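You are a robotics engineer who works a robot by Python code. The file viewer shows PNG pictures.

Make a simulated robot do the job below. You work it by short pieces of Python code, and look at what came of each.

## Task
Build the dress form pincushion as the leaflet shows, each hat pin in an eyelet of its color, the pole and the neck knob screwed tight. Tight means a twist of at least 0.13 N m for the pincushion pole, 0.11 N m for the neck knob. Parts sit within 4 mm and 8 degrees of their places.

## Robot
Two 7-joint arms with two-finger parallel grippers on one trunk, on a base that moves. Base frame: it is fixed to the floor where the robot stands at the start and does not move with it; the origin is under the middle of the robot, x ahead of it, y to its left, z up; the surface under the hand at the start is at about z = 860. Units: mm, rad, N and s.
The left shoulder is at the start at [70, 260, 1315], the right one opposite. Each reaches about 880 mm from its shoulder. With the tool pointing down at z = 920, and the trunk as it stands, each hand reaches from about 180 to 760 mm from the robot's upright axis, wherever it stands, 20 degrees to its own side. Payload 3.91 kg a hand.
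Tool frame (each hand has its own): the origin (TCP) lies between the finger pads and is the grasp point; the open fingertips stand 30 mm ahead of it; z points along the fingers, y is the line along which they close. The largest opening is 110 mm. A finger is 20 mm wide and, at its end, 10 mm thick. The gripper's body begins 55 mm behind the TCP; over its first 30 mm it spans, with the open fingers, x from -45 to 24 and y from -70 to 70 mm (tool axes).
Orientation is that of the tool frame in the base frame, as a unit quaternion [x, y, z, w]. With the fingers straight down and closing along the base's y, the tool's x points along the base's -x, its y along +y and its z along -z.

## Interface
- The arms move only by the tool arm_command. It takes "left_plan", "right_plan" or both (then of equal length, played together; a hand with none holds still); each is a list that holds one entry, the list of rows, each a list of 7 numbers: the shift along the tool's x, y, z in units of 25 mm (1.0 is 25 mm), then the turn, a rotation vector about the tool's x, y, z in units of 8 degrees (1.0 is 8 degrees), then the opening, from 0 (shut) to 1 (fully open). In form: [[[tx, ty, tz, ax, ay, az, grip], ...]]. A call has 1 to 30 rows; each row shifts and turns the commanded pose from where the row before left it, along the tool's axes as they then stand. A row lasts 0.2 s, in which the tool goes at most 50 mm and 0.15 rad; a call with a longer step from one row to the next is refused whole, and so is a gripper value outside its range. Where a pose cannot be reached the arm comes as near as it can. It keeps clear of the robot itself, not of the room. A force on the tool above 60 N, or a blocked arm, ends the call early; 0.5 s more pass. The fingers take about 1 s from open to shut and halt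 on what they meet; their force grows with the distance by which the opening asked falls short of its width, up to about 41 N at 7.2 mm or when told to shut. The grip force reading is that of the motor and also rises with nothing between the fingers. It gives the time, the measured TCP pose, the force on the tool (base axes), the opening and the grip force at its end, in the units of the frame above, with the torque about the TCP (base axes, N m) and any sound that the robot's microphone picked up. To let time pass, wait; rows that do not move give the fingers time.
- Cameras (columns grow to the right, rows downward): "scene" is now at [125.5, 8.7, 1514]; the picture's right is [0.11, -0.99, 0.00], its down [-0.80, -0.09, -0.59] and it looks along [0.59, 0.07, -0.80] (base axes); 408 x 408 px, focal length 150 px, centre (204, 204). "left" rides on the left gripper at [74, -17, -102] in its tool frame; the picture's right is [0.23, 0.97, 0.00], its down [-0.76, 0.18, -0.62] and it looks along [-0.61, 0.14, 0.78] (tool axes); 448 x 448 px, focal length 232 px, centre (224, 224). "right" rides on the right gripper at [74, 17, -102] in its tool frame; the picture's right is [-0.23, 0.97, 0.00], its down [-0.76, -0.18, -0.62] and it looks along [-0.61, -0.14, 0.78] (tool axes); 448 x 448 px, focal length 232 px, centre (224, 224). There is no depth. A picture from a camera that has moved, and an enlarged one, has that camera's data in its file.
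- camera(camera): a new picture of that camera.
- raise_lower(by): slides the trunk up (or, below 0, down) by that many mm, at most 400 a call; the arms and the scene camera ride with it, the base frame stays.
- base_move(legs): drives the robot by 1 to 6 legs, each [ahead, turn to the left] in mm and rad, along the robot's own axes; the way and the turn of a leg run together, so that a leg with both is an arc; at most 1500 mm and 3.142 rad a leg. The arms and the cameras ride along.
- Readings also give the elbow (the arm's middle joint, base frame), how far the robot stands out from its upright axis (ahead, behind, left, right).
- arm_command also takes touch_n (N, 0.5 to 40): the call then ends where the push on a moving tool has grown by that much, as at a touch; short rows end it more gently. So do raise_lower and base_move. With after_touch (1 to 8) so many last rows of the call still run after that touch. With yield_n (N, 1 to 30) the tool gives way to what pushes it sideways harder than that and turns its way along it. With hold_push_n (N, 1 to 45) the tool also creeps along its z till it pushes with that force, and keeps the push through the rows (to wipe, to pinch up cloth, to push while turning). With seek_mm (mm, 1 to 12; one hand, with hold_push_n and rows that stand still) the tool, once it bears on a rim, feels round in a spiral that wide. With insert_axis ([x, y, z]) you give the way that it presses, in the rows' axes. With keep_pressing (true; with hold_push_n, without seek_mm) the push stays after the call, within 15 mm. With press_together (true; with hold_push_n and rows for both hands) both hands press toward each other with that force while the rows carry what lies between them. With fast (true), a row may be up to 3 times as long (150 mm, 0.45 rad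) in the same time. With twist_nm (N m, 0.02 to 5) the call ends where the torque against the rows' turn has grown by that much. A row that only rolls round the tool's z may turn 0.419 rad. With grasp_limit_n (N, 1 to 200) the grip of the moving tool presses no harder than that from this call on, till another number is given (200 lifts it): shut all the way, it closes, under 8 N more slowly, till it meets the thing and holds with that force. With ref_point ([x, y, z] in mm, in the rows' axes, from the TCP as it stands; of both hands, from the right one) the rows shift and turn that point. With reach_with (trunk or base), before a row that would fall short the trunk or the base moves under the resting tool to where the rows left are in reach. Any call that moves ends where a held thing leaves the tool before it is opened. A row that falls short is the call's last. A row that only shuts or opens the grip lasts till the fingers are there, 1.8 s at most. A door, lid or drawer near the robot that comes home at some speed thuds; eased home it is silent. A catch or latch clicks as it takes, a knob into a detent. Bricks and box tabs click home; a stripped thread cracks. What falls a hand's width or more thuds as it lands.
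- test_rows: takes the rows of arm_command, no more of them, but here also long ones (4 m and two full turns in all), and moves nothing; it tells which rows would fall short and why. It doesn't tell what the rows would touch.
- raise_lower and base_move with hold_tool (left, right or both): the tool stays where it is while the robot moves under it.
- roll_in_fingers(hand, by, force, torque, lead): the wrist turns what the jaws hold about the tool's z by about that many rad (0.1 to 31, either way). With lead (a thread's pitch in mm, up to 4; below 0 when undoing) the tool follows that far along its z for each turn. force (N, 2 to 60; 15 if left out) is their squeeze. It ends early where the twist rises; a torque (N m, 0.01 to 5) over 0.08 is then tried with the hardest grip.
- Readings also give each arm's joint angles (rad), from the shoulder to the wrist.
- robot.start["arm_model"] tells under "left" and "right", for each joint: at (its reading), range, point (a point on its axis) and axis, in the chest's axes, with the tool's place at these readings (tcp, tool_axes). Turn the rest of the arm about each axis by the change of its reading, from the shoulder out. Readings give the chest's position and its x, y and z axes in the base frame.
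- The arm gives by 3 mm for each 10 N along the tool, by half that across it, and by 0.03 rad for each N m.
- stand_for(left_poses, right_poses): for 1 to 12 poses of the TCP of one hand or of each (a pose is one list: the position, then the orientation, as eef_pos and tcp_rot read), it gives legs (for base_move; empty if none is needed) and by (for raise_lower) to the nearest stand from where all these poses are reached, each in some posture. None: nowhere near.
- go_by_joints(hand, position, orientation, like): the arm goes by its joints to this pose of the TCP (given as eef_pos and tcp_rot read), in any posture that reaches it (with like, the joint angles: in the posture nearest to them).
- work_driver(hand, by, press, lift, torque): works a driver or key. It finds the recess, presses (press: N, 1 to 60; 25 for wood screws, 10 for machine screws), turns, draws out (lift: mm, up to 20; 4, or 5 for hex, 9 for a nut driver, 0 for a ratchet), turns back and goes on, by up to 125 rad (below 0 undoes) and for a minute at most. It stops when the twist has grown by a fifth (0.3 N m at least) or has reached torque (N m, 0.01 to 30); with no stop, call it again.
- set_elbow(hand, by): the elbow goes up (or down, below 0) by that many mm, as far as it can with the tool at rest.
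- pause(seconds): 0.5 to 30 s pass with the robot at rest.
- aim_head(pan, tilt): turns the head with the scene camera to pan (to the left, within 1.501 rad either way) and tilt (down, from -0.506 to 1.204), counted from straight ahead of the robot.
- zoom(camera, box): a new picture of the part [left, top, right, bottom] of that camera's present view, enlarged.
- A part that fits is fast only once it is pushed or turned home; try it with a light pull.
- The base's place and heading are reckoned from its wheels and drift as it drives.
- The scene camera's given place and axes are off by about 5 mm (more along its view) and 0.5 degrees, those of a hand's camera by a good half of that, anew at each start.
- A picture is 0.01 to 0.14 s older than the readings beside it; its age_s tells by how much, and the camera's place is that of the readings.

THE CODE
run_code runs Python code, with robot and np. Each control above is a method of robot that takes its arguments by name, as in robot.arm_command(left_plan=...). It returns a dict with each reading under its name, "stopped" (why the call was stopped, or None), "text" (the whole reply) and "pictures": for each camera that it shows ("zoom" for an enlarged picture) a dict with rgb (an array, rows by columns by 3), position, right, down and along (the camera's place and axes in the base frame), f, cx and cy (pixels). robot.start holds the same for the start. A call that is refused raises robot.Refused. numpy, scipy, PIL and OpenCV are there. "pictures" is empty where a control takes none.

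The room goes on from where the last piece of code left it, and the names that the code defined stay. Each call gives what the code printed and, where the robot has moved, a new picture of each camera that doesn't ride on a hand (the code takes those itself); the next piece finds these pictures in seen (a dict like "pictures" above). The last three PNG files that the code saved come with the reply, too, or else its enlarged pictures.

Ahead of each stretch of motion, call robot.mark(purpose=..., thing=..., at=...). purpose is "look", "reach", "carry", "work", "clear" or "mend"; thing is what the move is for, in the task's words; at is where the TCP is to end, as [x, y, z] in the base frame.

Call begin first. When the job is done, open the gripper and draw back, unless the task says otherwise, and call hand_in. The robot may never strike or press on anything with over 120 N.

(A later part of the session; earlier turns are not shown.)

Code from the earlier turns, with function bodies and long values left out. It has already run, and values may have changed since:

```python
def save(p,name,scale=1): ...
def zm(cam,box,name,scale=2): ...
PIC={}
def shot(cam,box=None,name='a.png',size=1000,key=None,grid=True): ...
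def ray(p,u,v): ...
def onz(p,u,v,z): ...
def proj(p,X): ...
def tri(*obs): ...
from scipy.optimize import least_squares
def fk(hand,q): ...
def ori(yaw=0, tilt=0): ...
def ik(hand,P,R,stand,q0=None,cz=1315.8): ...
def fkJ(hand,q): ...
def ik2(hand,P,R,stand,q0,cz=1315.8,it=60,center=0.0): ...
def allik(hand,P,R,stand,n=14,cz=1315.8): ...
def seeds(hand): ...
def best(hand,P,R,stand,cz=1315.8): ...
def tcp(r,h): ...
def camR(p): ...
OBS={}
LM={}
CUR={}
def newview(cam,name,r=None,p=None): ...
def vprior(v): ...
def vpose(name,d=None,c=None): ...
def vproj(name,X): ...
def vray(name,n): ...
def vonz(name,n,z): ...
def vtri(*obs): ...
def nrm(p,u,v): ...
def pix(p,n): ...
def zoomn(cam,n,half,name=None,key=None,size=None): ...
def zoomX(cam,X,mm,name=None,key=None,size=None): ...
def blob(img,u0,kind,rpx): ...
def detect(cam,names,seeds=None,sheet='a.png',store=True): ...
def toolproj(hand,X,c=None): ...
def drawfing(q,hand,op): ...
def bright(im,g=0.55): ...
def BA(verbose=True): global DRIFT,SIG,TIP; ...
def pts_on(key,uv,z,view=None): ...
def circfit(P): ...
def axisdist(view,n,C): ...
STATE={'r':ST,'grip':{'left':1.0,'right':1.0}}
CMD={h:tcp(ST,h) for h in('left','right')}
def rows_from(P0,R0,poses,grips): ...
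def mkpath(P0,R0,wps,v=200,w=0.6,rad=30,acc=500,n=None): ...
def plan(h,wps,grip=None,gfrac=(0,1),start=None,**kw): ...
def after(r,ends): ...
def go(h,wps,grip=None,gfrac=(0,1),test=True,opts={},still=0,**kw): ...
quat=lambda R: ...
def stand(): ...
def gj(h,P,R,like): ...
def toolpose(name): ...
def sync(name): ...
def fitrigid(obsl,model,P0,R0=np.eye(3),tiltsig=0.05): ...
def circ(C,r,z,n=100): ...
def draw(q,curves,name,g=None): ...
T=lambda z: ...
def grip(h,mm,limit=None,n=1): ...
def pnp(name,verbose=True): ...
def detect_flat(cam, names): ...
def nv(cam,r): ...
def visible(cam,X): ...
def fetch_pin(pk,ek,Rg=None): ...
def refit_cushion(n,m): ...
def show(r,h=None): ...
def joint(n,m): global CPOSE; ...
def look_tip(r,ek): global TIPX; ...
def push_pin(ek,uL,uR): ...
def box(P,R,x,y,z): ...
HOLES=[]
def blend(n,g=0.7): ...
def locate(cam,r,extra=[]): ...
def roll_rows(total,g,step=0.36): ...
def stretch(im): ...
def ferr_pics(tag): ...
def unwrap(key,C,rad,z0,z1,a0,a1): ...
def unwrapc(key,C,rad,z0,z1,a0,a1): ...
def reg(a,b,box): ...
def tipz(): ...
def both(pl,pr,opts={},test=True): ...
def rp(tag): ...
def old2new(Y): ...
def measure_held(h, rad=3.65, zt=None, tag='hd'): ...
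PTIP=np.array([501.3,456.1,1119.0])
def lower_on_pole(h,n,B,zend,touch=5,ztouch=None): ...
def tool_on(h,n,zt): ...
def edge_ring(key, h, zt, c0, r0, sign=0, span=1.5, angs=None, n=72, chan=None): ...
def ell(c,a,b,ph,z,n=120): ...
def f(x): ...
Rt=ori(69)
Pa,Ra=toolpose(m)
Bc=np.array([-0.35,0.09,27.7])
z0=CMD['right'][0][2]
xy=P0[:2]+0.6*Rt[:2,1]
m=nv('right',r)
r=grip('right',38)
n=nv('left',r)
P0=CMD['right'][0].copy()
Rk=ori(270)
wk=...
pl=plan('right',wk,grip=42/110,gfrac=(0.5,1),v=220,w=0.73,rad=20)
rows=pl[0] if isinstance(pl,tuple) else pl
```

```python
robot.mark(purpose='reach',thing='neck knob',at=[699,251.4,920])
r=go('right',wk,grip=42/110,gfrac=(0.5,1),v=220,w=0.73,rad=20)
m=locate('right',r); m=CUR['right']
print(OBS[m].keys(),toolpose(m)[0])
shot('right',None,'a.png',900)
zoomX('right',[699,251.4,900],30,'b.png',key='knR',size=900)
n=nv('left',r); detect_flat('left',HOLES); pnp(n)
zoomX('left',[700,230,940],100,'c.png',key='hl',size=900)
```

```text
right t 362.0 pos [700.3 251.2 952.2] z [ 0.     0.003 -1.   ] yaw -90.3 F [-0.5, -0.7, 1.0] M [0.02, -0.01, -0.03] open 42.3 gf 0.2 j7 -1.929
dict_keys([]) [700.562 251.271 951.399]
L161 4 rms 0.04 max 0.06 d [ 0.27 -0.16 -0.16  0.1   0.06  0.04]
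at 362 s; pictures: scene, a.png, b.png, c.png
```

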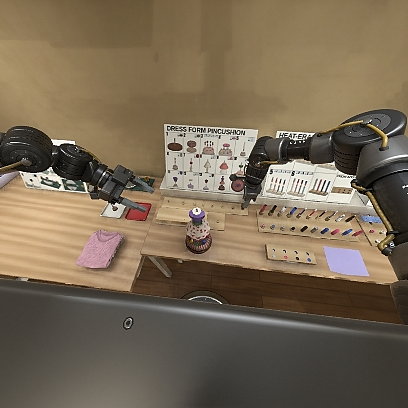

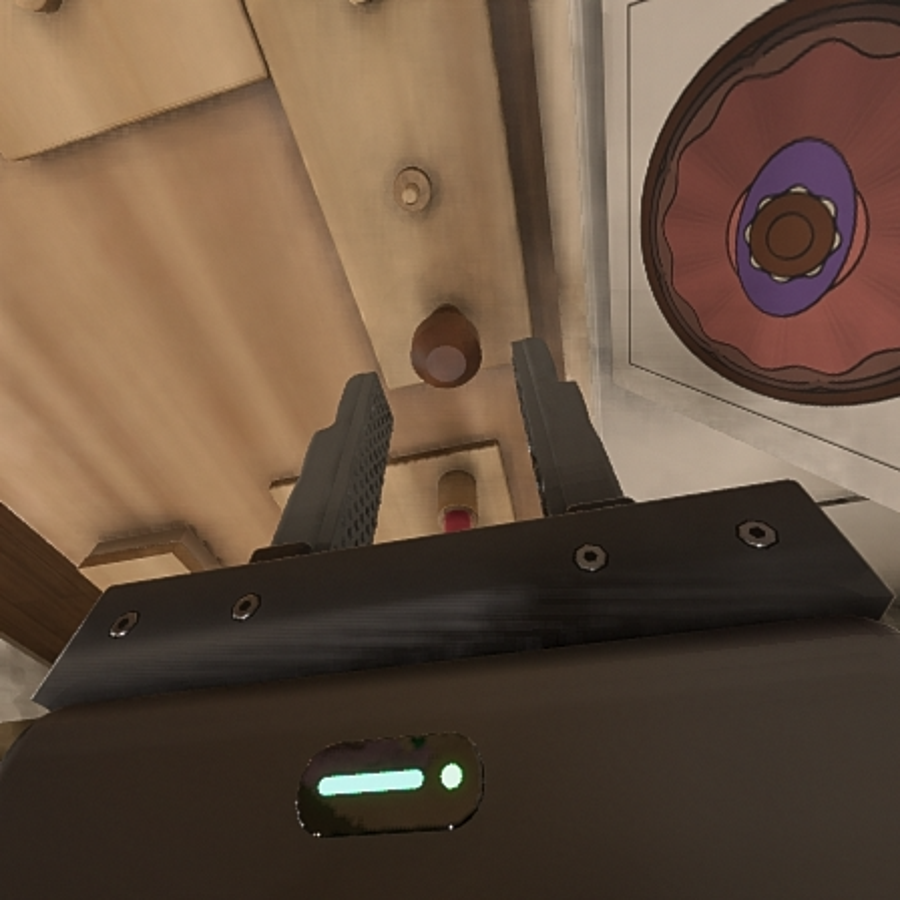

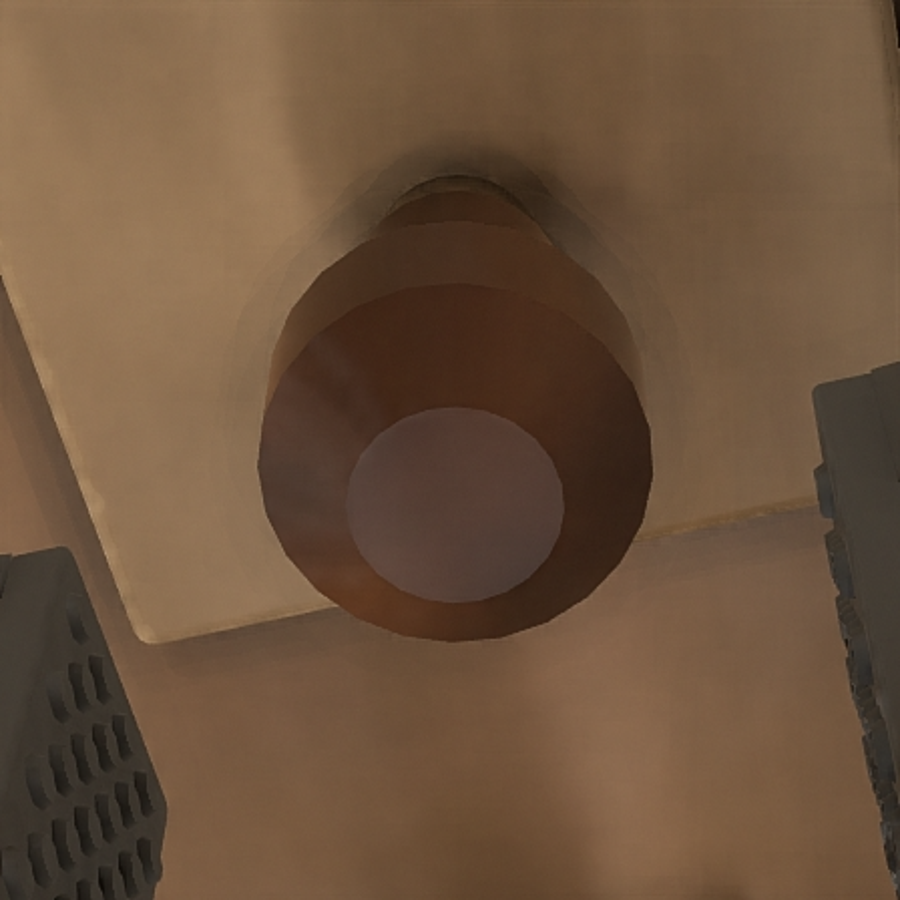

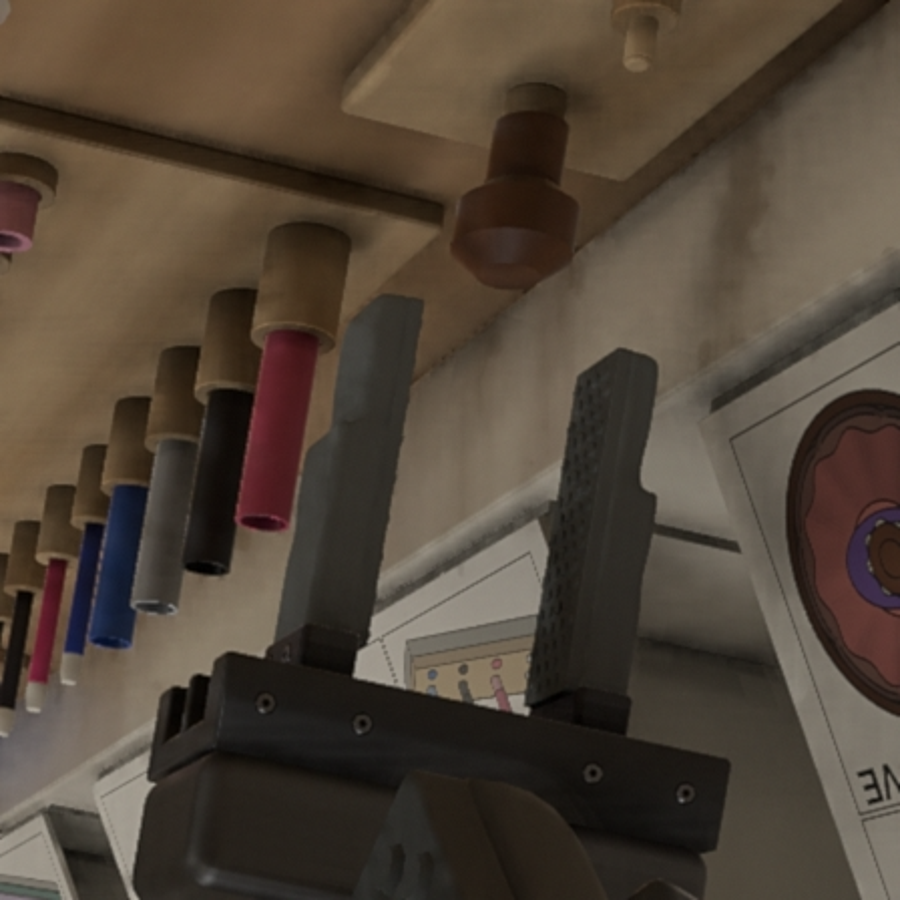

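```python
Pa,Ra=toolpose(m)
top=[(347,503),(456,407),(564,503),(456,602),(380,434),(533,436),(380,573),(532,573)]
c=circfit(pts_on('knR',top,908.3)); print(c,(np.r_[c[0],908.3]-Pa)@Ra)
print(vtri((m,nrm('knR',455.5,504)),(n,nrm('hl',511,272))))
pb=vonz(n,nrm('hl',308,250),868); print('pen base',pb, axisdist(n,nrm('hl',263,521),pb))
```

```text
(array([699.45 , 251.473]), np.float64(6.942561482615553), np.float64(0.03493383436191788)) [ 0.064 -1.187 43.097]
(array([699.338, 251.081, 907.164]), [0.0, 0.0])
pen base [683.738 151.742 868.   ] (0.1, 938.5)
at 362 s; pictures: none, as the robot has not moved
```

```python
LM['knob']=np.array([699.3,251.3,908.2])
blend(m,0.7)
r=go('right',[(np.r_[LM['knob'][:2],920.],Rk)],v=80,grip=38/110)
m=nv('right',r); Pa,Ra=toolpose(m); print(Pa)
z=shot('right',[170,130,280,240],'a.png',900,key='kn0')
ztk=Pa[2]-908.2
print(ztk,edge_ring('kn0','right',ztk,[0,0],6.95,span=2.0))
```

```text
right t 363.1 pos [699.3 251.4 921. ] z [ 0.004  0.004 -1.   ] yaw -90.2 F [0.5, 0.6, 1.4] M [0.02, 0.0, 0.02] open 38.5 gf 0.1 j7 -1.974
[699.31  251.81  920.913]
12.71271413723116 (array([-1.198, -0.179,  6.973]), np.float64(1.0))
at 363 s; pictures: scene, a.png
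```

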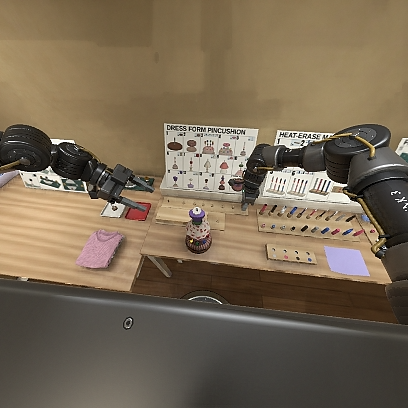

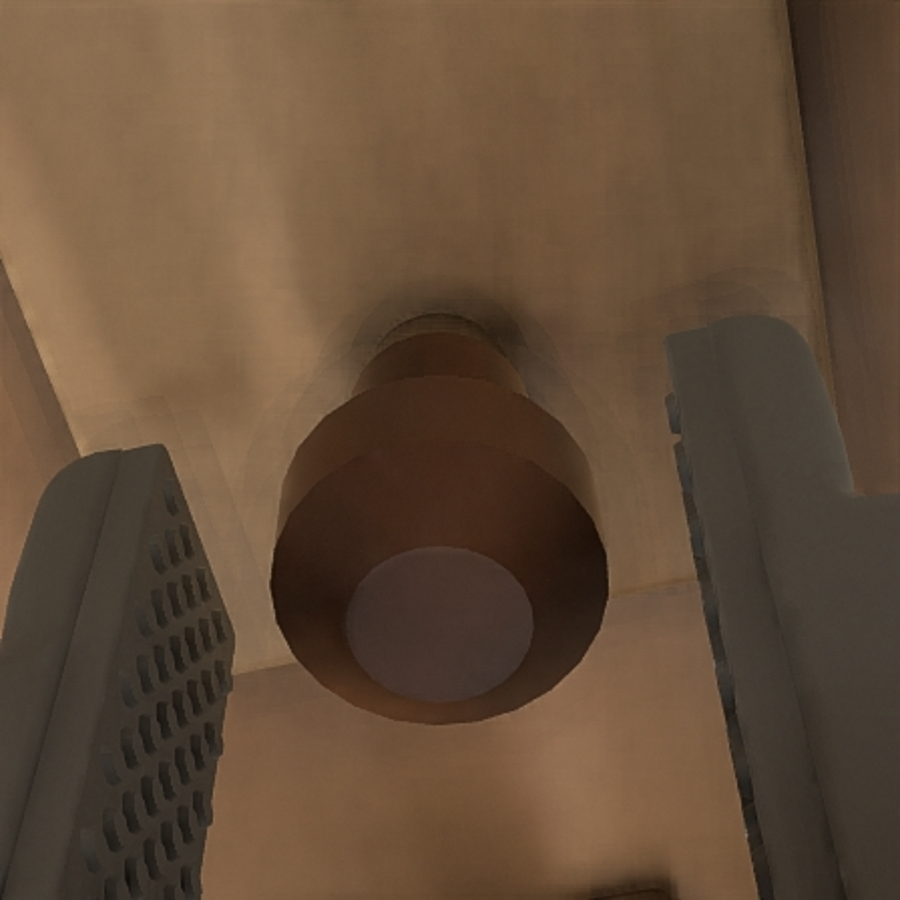

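```python
P0=CMD['right'][0].copy()
r=go('right',[(P0-1.3*Rk[:,0],None)],v=6,grip=30/110)
r=grip('right',0,limit=20)
m=nv('right',r); Pa,Ra=toolpose(m); print(Pa)
z=shot('right',[170,130,280,240],'a.png',900,key='kn0')
for zt_ in [12.2,12.7,13.2]:
    print(zt_,edge_ring('kn0','right',zt_,[0,0],6.95,span=2.0),edge_ring('kn0','right',zt_+5,[0,0],13,span=1.5,angs=np.arange(90,271,5)),edge_ring('kn0','right',zt_+15,[0,0],13,span=1.5,angs=np.arange(-60,61,5)))
n=nv('left',r); detect_flat('left',HOLES); pnp(n)
zoomX('left',[700,251,900],40,'c.png',key='hl',size=900)
```

```text
right t 364.5 pos [699.2 248.9 920.8] z [ 0.003  0.003 -1.   ] yaw -90.2 F [0.3, 0.3, -0.3] M [-0.01, 0.0, 0.01] open 30.1 gf 0.0 j7 -1.976
right t 365.1 pos [699.4 248.8 920.5] z [ 0.003  0.003 -1.   ] yaw -90.2 F [-0.7, -0.9, -0.1] M [-0.01, 0.03, 0.0] open 24.9 gf 19.7 j7 -1.976
[699.236 248.899 920.302]
12.2 (array([ 1.212, -0.046,  6.98 ]), np.float64(0.7536231884057971)) (array([ 1.239, -0.1  , 12.937]), np.float64(0.8333333333333334)) (array([ 1.269, -0.065, 12.867]), np.float64(1.0))
12.7 (array([ 0.907, -0.116,  6.997]), np.float64(0.8208955223880597)) (array([ 0.84 , -0.172, 12.916]), np.float64(0.8108108108108109)) (array([ 0.963, -0.129, 12.932]), np.float64(1.0))
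13.2 (array([ 0.586, -0.202,  7.031]), np.float64(0.967741935483871)) (array([ 0.537, -0.257, 12.983]), np.float64(0.8108108108108109)) (array([ 0.639, -0.211, 13.01 ]), np.float64(1.0))
L164 4 rms 0.04 max 0.07 d [ 0.32 -0.18 -0.14  0.13  0.05  0.04]
at 365 s; pictures: scene, a.png, c.png
```

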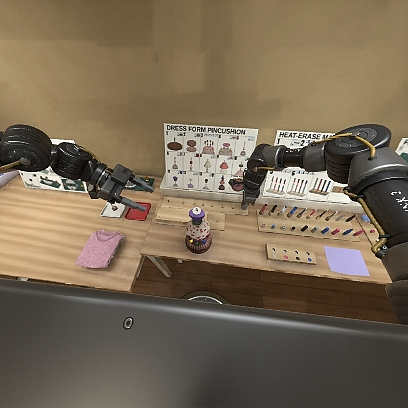

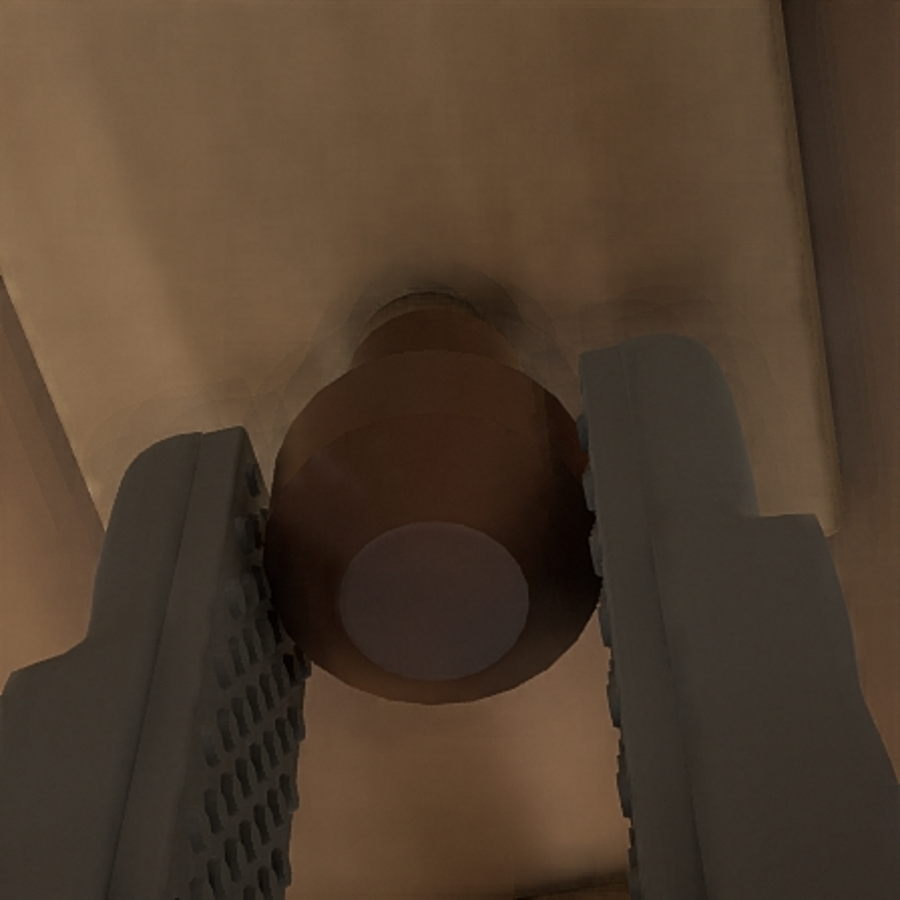

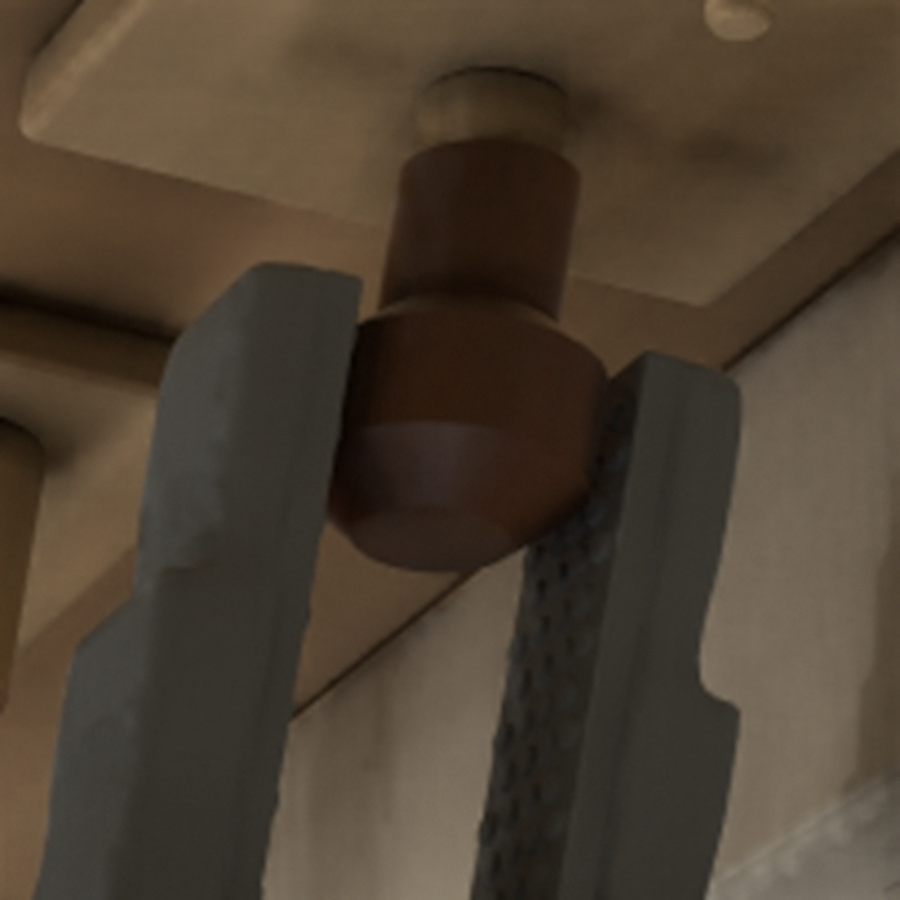

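```python
Bk=np.array([0.8,-0.13,45.3])
P0=CMD['right'][0].copy()
robot.mark(purpose='carry',thing='neck knob',at=[501.3,456.1,1156])
r=go('right',[(P0+[0,0,22],None)],v=50)
Rt=ori(358)
xy=PTIP[:2]-(Rt@Bk)[:2]
if r['stopped'] is None and np.linalg.norm(r['right_ft_force'])<3 and r['right_grasp_force']>8:
    r=go('right',[(np.array([695,254,1020.]),ori(275)),(np.array([600,350,1185.]),ori(325)),(np.r_[xy,1192.],Rt),(np.r_[xy,1172.],Rt)],v=220,rad=20)
    m=locate('right',r); m=CUR['right']; print(toolpose(m)[0],OBS[m].keys())
    z=shot('right',[170,130,280,240],'a.png',900,key='kn0'); PIC['kn0']['view']=m
    print(edge_ring('kn0','right',12.8,[0.8,0],7,span=1.5))
    n=nv('left',r); detect_flat('left',HOLES); pnp(n)
    zoomX('left',[501,456,1130],40,'c.png',key='hl',size=900)
    zoomX('scene',[501,456,1130],45,'b.png',key='hs',size=900)
    print([l for l in r['text'].split('\n') if 'allow' in l])
```

```text
right t 366.1 pos [700.  250.4 942.7] z [ 0.003  0.003 -1.   ] yaw -90.2 F [0.1, -0.3, -0.8] M [-0.04, -0.02, 0.02] open 24.9 gf 19.1 j7 -1.96
right t 370.2 pos [ 502.4  458.2 1172.2] z [ 0.002  0.002 -1.   ] yaw -2.4 F [-0.6, -0.1, -0.6] M [-0.03, 0.0, 0.0] open 24.9 gf 18.8 j7 -2.63
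R165 6 rms 0.06 max 0.11 d [-0.3  -0.    0.03 -0.01 -0.08 -0.02]
[ 502.356  457.151 1172.099] dict_keys(['hpG1', 'hpR2', 'hpG2', 'hpY1', 'hpB2', 'hpY2'])
(array([ 0.794, -0.131,  6.996]), np.float64(0.8028169014084507))
L166 4 rms 0.05 max 0.07 d [ 0.3  -0.16 -0.13  0.11  0.06  0.04]
["right joints allow a turn about the tool's z of: [5.585, -0.349]"]
at 370 s; pictures: scene, a.png, c.png, b.png
```

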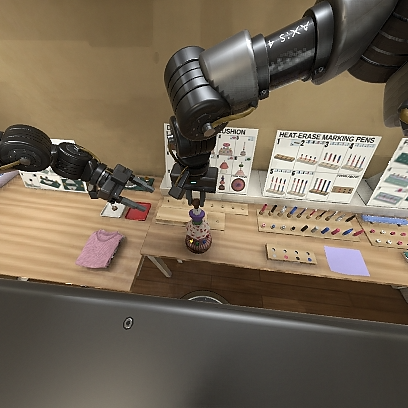

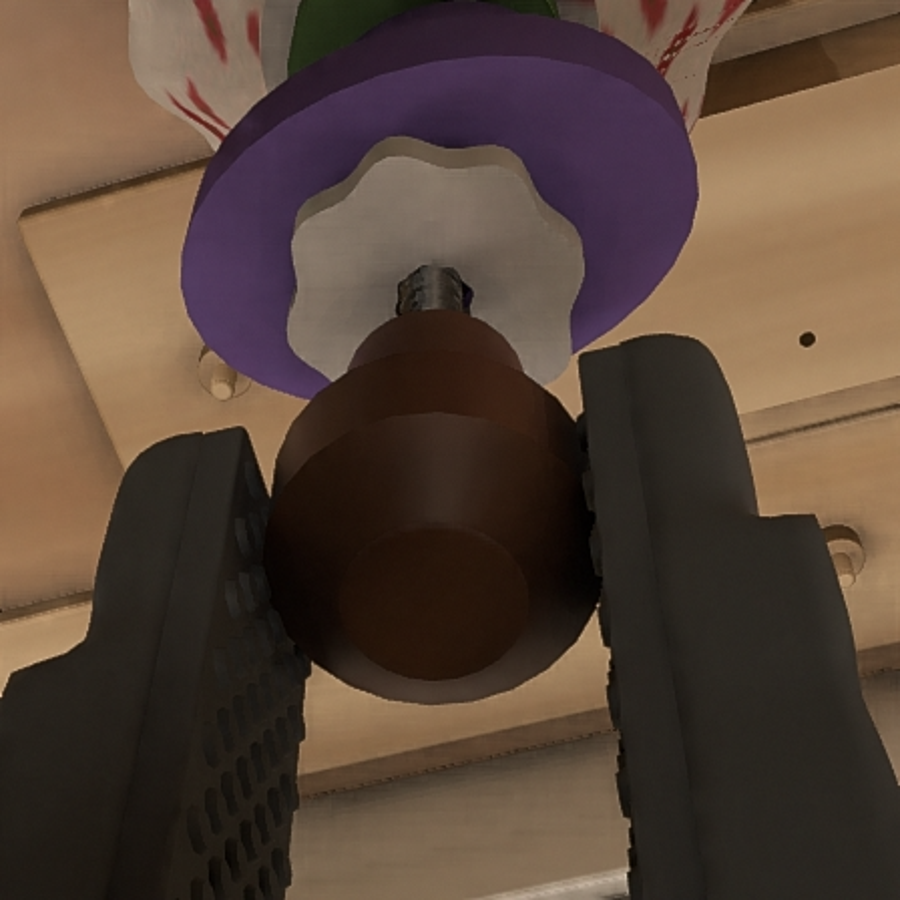

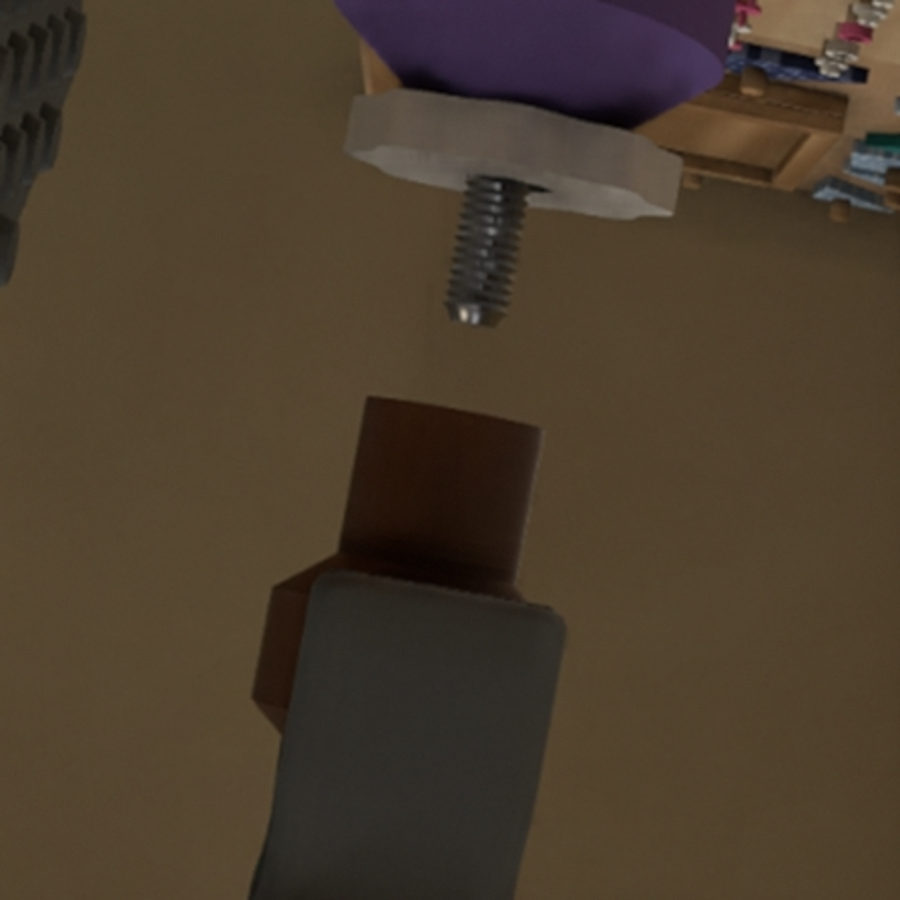

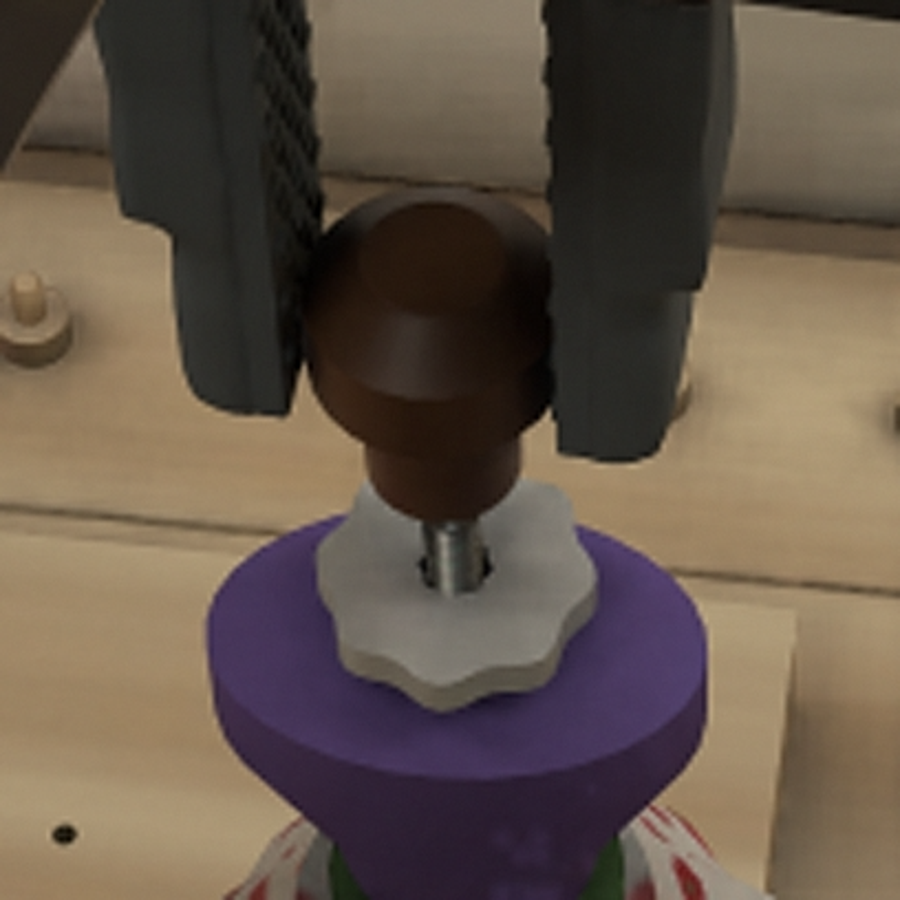

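```python
Pa,Ra=toolpose(m)
print('bore-tip',Pa+Ra@Bk-PTIP)
print('tip',axisdist(n,nrm('hl',474,326),PTIP),'knob bottom',axisdist(n,nrm('hl',454,412.5),PTIP),'collar top',axisdist(n,nrm('hl',497,183),PTIP))
print('pole in right view',vonz(m,nrm('kn0',431,291),1106))
print('neck bottom in tool',edge_ring('kn0','right',45.3,[0.8,0],8,span=1.5,angs=np.arange(-60,61,4)))
print(pix('hl',vproj(n,np.array([PTIP,PTIP+[0,0,7.5],Pa+Ra@Bk]))))
def bod_yaw(m_,key,rim,z=1092.7):
    P=pts_on(key,rim,z,view=m_)[:,:2]
    def f(x):
        ph=x[2]; Q=(P-x[:2])@np.array([[np.cos(ph),-np.sin(ph)],[np.sin(ph),np.cos(ph)]])
        return (np.hypot(Q[:,0]/17.5,Q[:,1]/26.7)-1)*22
    s=least_squares(f,[501,456,0]); return s.x[:2],np.degrees(s.x[2]),np.abs(s.fun).max()
print(bod_yaw(m,'kn0',[(182,285),(215,187),(300,110),(400,68),(520,56),(640,92),(697,190),(660,275),(590,343),(230,366),(310,396)]))
```

```text
bore-tip [0.395 1.075 7.797]
tip (0.2, 1118.8) knob bottom (0.6, 1126.7) collar top (0.4, 1105.8)
pole in right view [ 501.187  456.762 1106.   ]
neck bottom in tool (array([ 1.081, -0.119,  7.949]), np.float64(0.8064516129032258))
[[475.376 328.927]
 [460.593 411.793]
 [464.558 415.225]]
(array([501.876, 456.925]), np.float64(1.9398754876882833), np.float64(0.32813598478425154))
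at 370 s; pictures: none, as the robot has not moved
```

```python
P0=CMD['right'][0].copy(); print(P0)
xy=P0[:2]+[0.3,-0.3]
r=go('right',[(np.r_[xy,P0[2]-3],None),(np.r_[xy,1151.],None)],v=14,rad=1.5,opts=dict(touch_n=3))
m=locate('right',r); m=CUR['right']; print(toolpose(m)[0],OBS[m].keys())
z=shot('right',[170,130,280,240],'a.png',900,key='kn0'); PIC['kn0']['view']=m
n=nv('left',r); detect_flat('left',HOLES); pnp(n)
zoomX('left',[501,456,1120],40,'c.png',key='hl',size=900)
```

```text
[ 502.104  456.202 1172.   ]
right t 372.4 pos [ 502.9  456.2 1154.6] z [ 0.     0.002 -1.   ] yaw -2.4 F [-0.1, -0.8, 0.0] M [-0.02, 0.04, 0.02] open 24.9 gf 19.4 j7 -2.625
>> stopped in row 8 (right hand): the force on the tool changed by as much as was asked; the commanded pose now lies on the row's line, as far along as the tool got
R167 5 rms 0.04 max 0.07 d [-0.09  0.21 -0.02 -0.09 -0.03  0.08]
[ 502.87   456.382 1154.435] dict_keys(['hpG1', 'hpR2', 'hpG2', 'hpB2', 'hpY2'])
L168 4 rms 0.04 max 0.07 d [ 0.35 -0.17 -0.16  0.13  0.05  0.05]
at 372 s; pictures: scene, a.png, c.png
```

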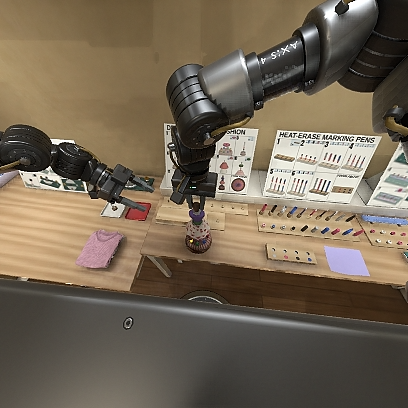

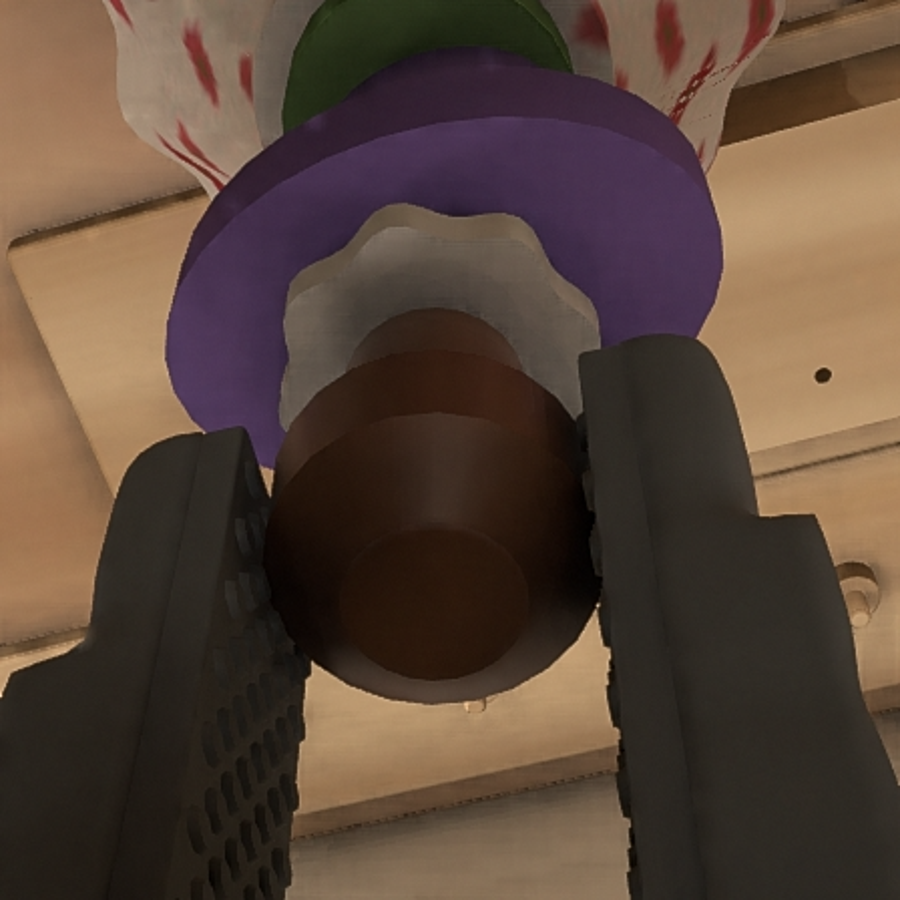

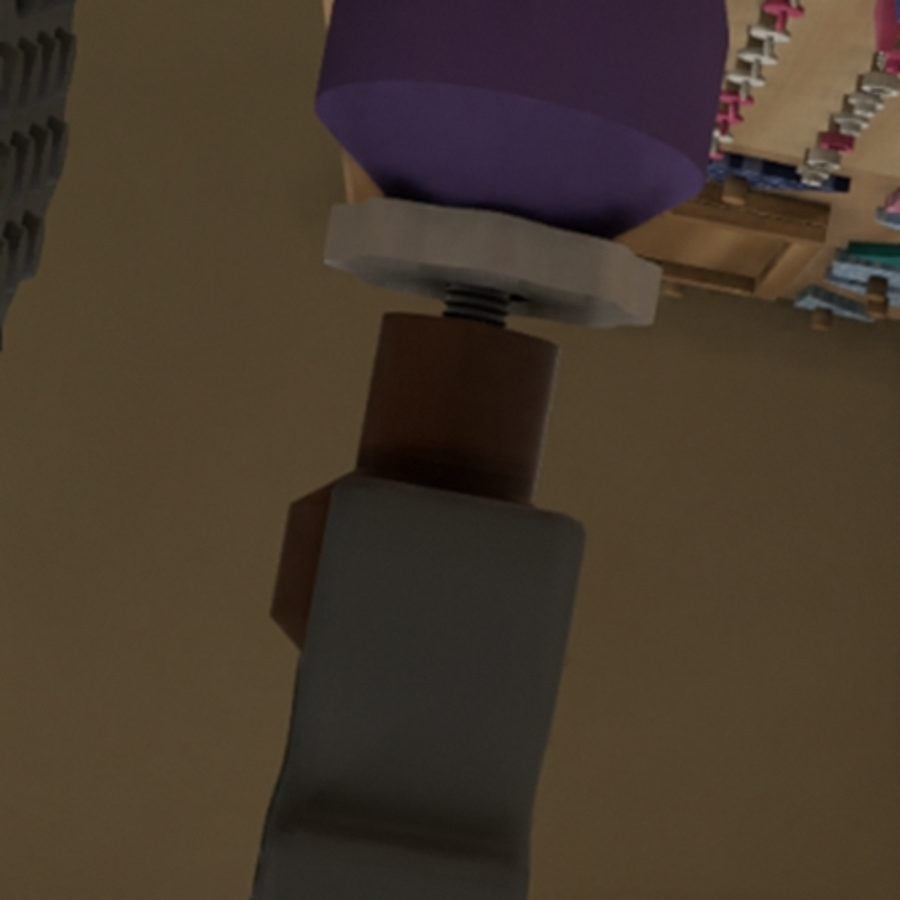

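```python
robot.mark(purpose='work',thing='neck knob',at=[501.3,456.1,1151])
rows=roll_rows(5.4,0.0)
print(len(rows),np.array(rows)[:,5].round(2))
try:
    r=robot.arm_command(right_plan=[rows],hold_push_n=4,twist_nm=0.10,ref_point=[0.9,-0.13,0])
except robot.Refused as e:
    print('refused',e); r=None
if r is not None:
    after(r,{'right':(None,0.0)}); show(r,'right'); print(r['stopped']); print([l for l in r['text'].split('\n') if 'allow' in l or 'sound' in l or 'heard' in l])
    n=nv('left',r); detect_flat('left',HOLES); pnp(n)
    zoomX('left',[501,456,1120],40,'c.png',key='hl',size=900)
    m=nv('right',r); z=shot('right',[170,130,280,240],'a.png',900,key='kn0')
    print(edge_ring('kn0','right',12.8,[0.8,0],7,span=1.5))
```

```text
18 [0.84 1.79 2.39 2.39 2.39 2.39 2.39 2.39 2.39 2.39 2.39 2.39 2.39 2.39 2.39 2.39 1.79 0.84]
right t 376.4 pos [ 501.5  457.  1154.8] z [ 0.003 -0.001 -1.   ] yaw 48.1 F [-0.5, -0.2, 2.7] M [-0.05, 0.04, 0.04] open 24.9 gf 19.4 j7 2.683
None
["right joints allow a turn about the tool's z of: [0.175, -5.934]"]
L169 4 rms 0.04 max 0.05 d [ 0.27 -0.19 -0.22  0.12  0.07  0.03]
(array([ 0.752, -0.186,  7.003]), np.float64(0.8714285714285714))
at 376 s; pictures: scene, c.png, a.png
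```

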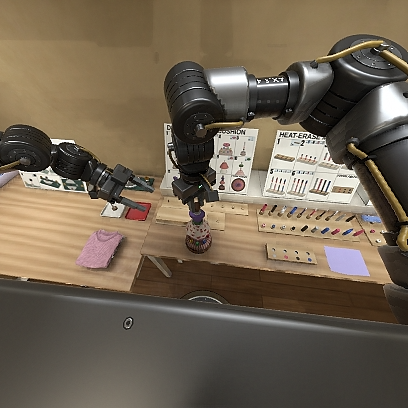

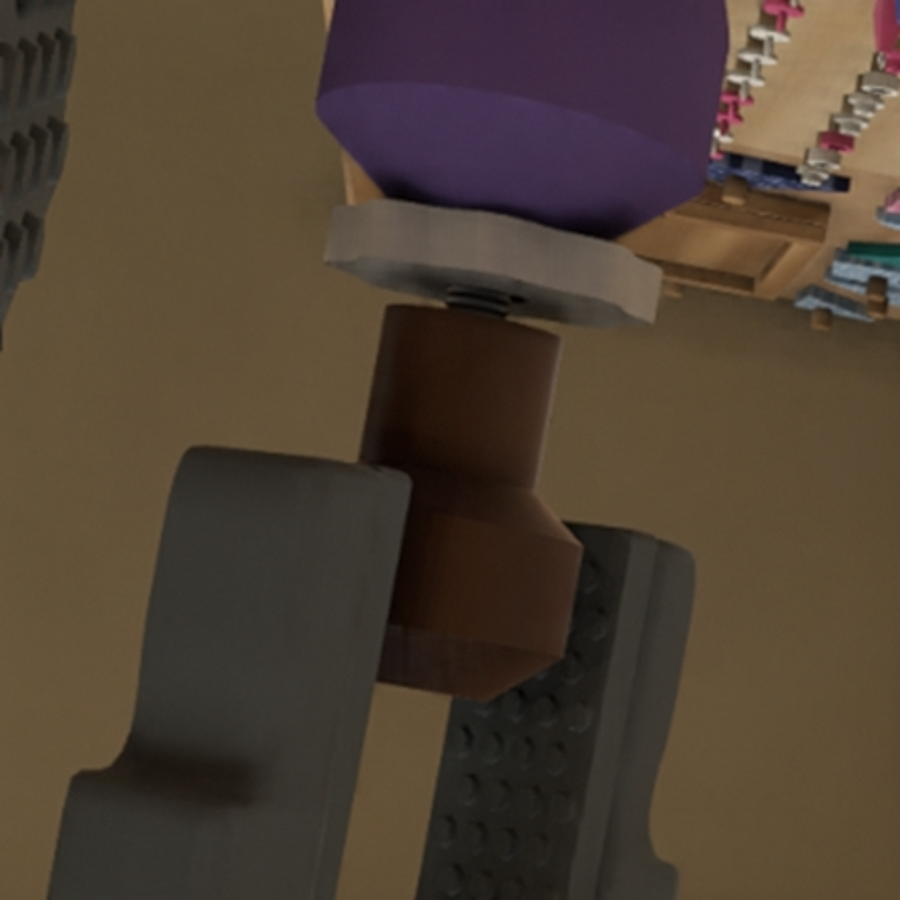

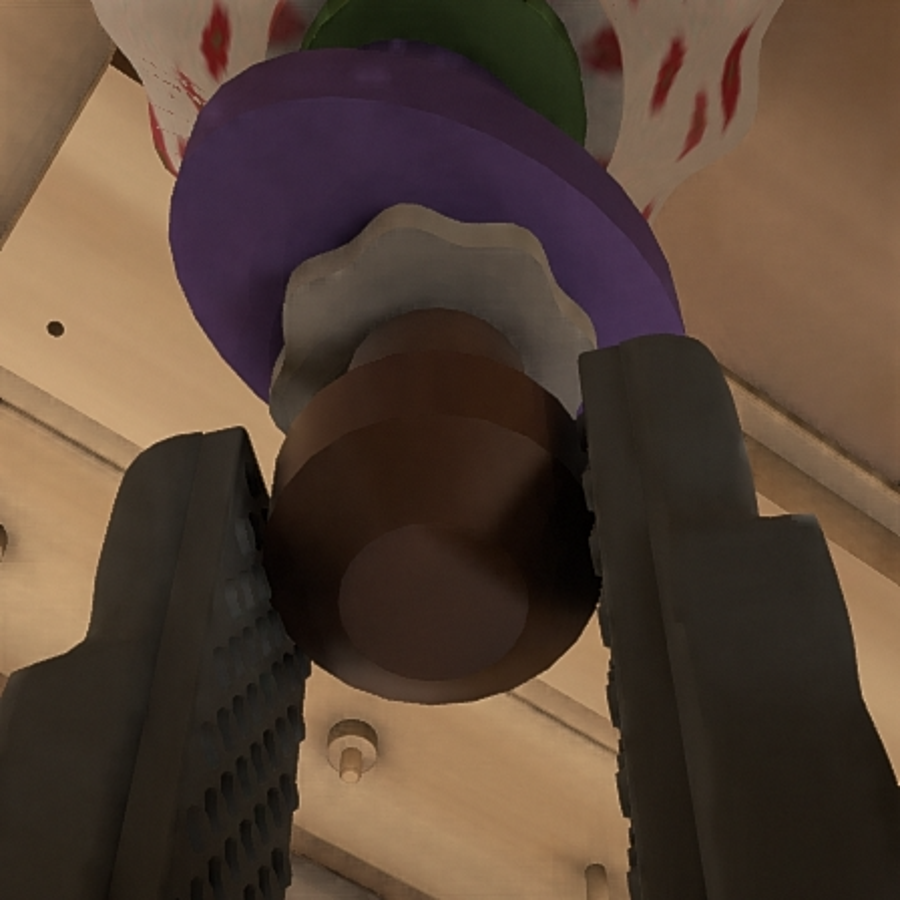

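```python
def knob_off():
    nv('right',STATE['r']); shot('right',[170,130,280,240],'a.png',900,key='kn0')
    best_=None
    e,fr=edge_ring('kn0','right',12.8,[0.5,0],7,span=2.2)
    e,fr=edge_ring('kn0','right',12.8,e[:2],e[2],span=0.8)
    # depth from apparent size (true top radius 7.0), y pinned by the jaws
    zt_=12.8+(7.0/e[2]-1)*140
    e2,fr2=edge_ring('kn0','right',zt_,tool_on('right',toolproj('right',np.r_[e[:2],12.8]),zt_)[:2],7,span=0.8)
    print('knob top',e.round(2),round(fr,2),'-> zt %.1f'%zt_,e2.round(2),round(fr2,2))
    return e2[:2],zt_
def regrip(back,ref,op=34/110):
    rows=[[0,0,0,0,0,0,op]]+[list(x) for x in roll_rows(-back,op)]+[[0,0,0,0,0,0,0.0]]
    r=robot.arm_command(right_plan=[rows],ref_point=[float(ref[0]),float(ref[1]),0])
    after(r,{'right':(None,0.0)}); show(r,'right'); print([l for l in r['text'].split('\n') if 'allow' in l]); return r
def stroke(tot,ref,push=4,tw=0.10,rows=None):
    r=robot.arm_command(right_plan=[rows or roll_rows(tot,0.0)],hold_push_n=push,twist_nm=tw,ref_point=[float(ref[0]),float(ref[1]),0])
    after(r,{'right':(None,0.0)}); show(r,'right'); print(r['stopped']); print([l for l in r['text'].split('\n') if 'allow' in l or 'sound' in l or 'heard' in l or 'crack' in l]); return r
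def sidepic():
    n=nv('left',STATE['r']); detect_flat('left',HOLES); pnp(n,False)
    zoomX('left',[501,456,1120],40,'c.png',key='hl',size=900); return n
r=regrip(5.5,[0.8,-0.15])
ref,zt_=knob_off()
n=sidepic()
```

```text
right t 382.2 pos [ 502.6  456.8 1153.1] z [ 0.002  0.    -1.   ] yaw 3.6 F [-0.8, 0.4, 0.9] M [0.01, -0.01, 0.02] open 24.4 gf 19.1 j7 -2.602
["right joints allow a turn about the tool's z of: [5.76, -0.349]"]
knob top [ 0.65 -0.3   7.04] 0.79 -> zt 12.1 [ 1.11 -0.18  6.99] 0.79
at 382 s; pictures: scene, a.png, c.png
```

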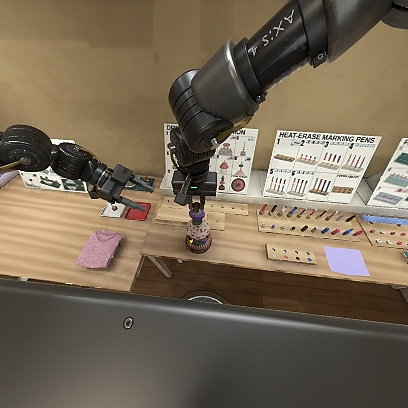

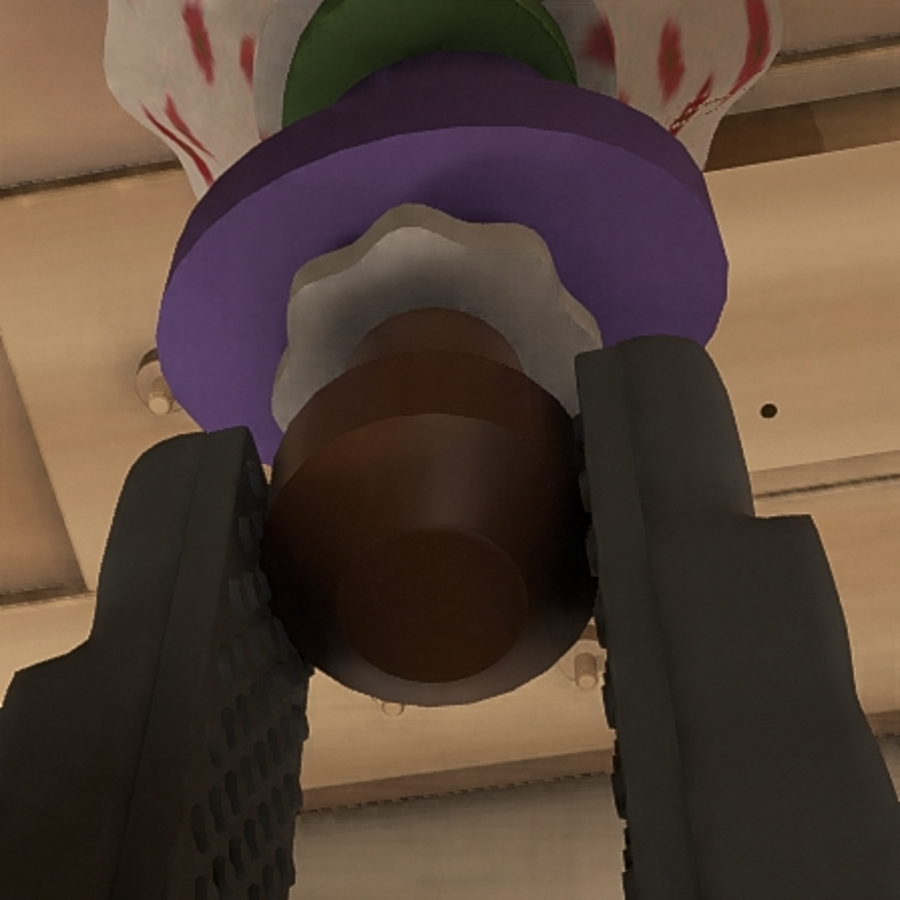

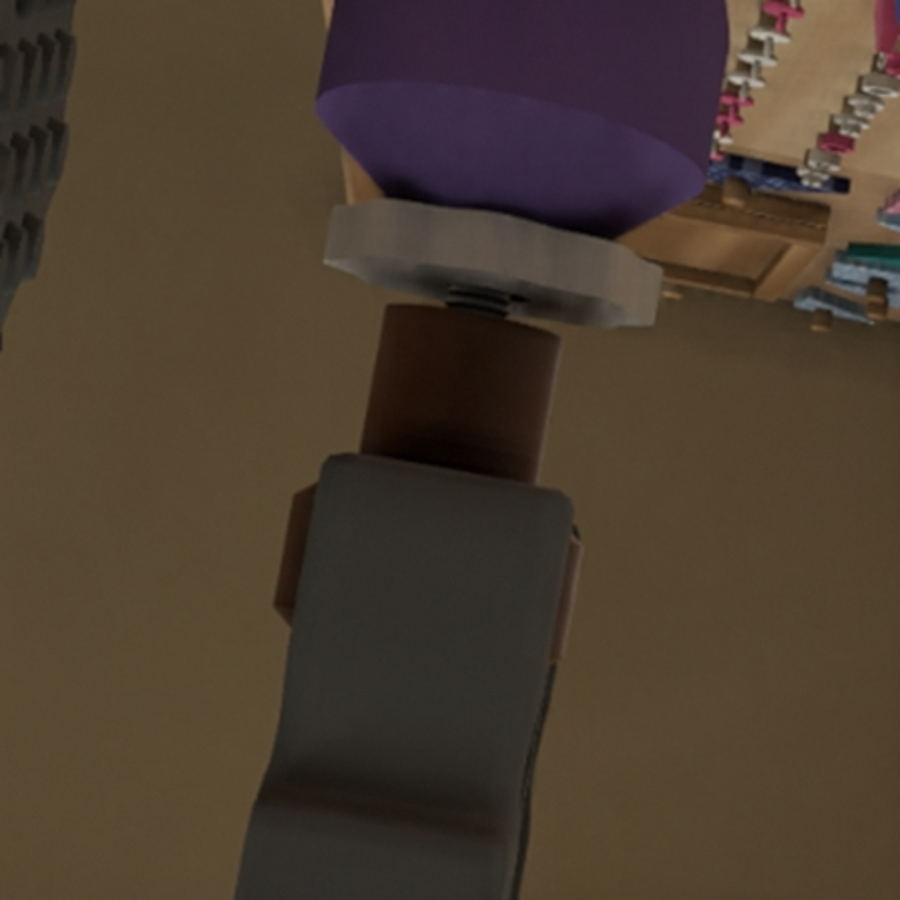

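```python
r=stroke(5.5,[1.05,-0.15])
if r['stopped'] is None:
    r=regrip(5.5,[1.0,-0.15])
    ref,zt_=knob_off()
n=sidepic()
```

```text
right t 386.3 pos [ 501.6  457.3 1153. ] z [ 0.006  0.001 -1.   ] yaw 47.9 F [0.1, -1.3, 3.4] M [0.03, 0.03, 0.04] open 24.4 gf 18.1 j7 2.693
None
["right joints allow a turn about the tool's z of: [0.175, -5.934]"]
right t 392.0 pos [ 505.   455.8 1150.1] z [ 0.002  0.004 -1.   ] yaw 3.7 F [1.3, -0.1, -0.2] M [-0.02, -0.01, 0.02] open 25.2 gf 18.5 j7 -2.62
["right joints allow a turn about the tool's z of: [5.76, -0.349]"]
knob top [-0.26 -0.55  7.16] 0.85 -> zt 9.8 [ 1.73 -0.05  6.97] 0.85
at 392 s; pictures: scene, a.png, c.png
```

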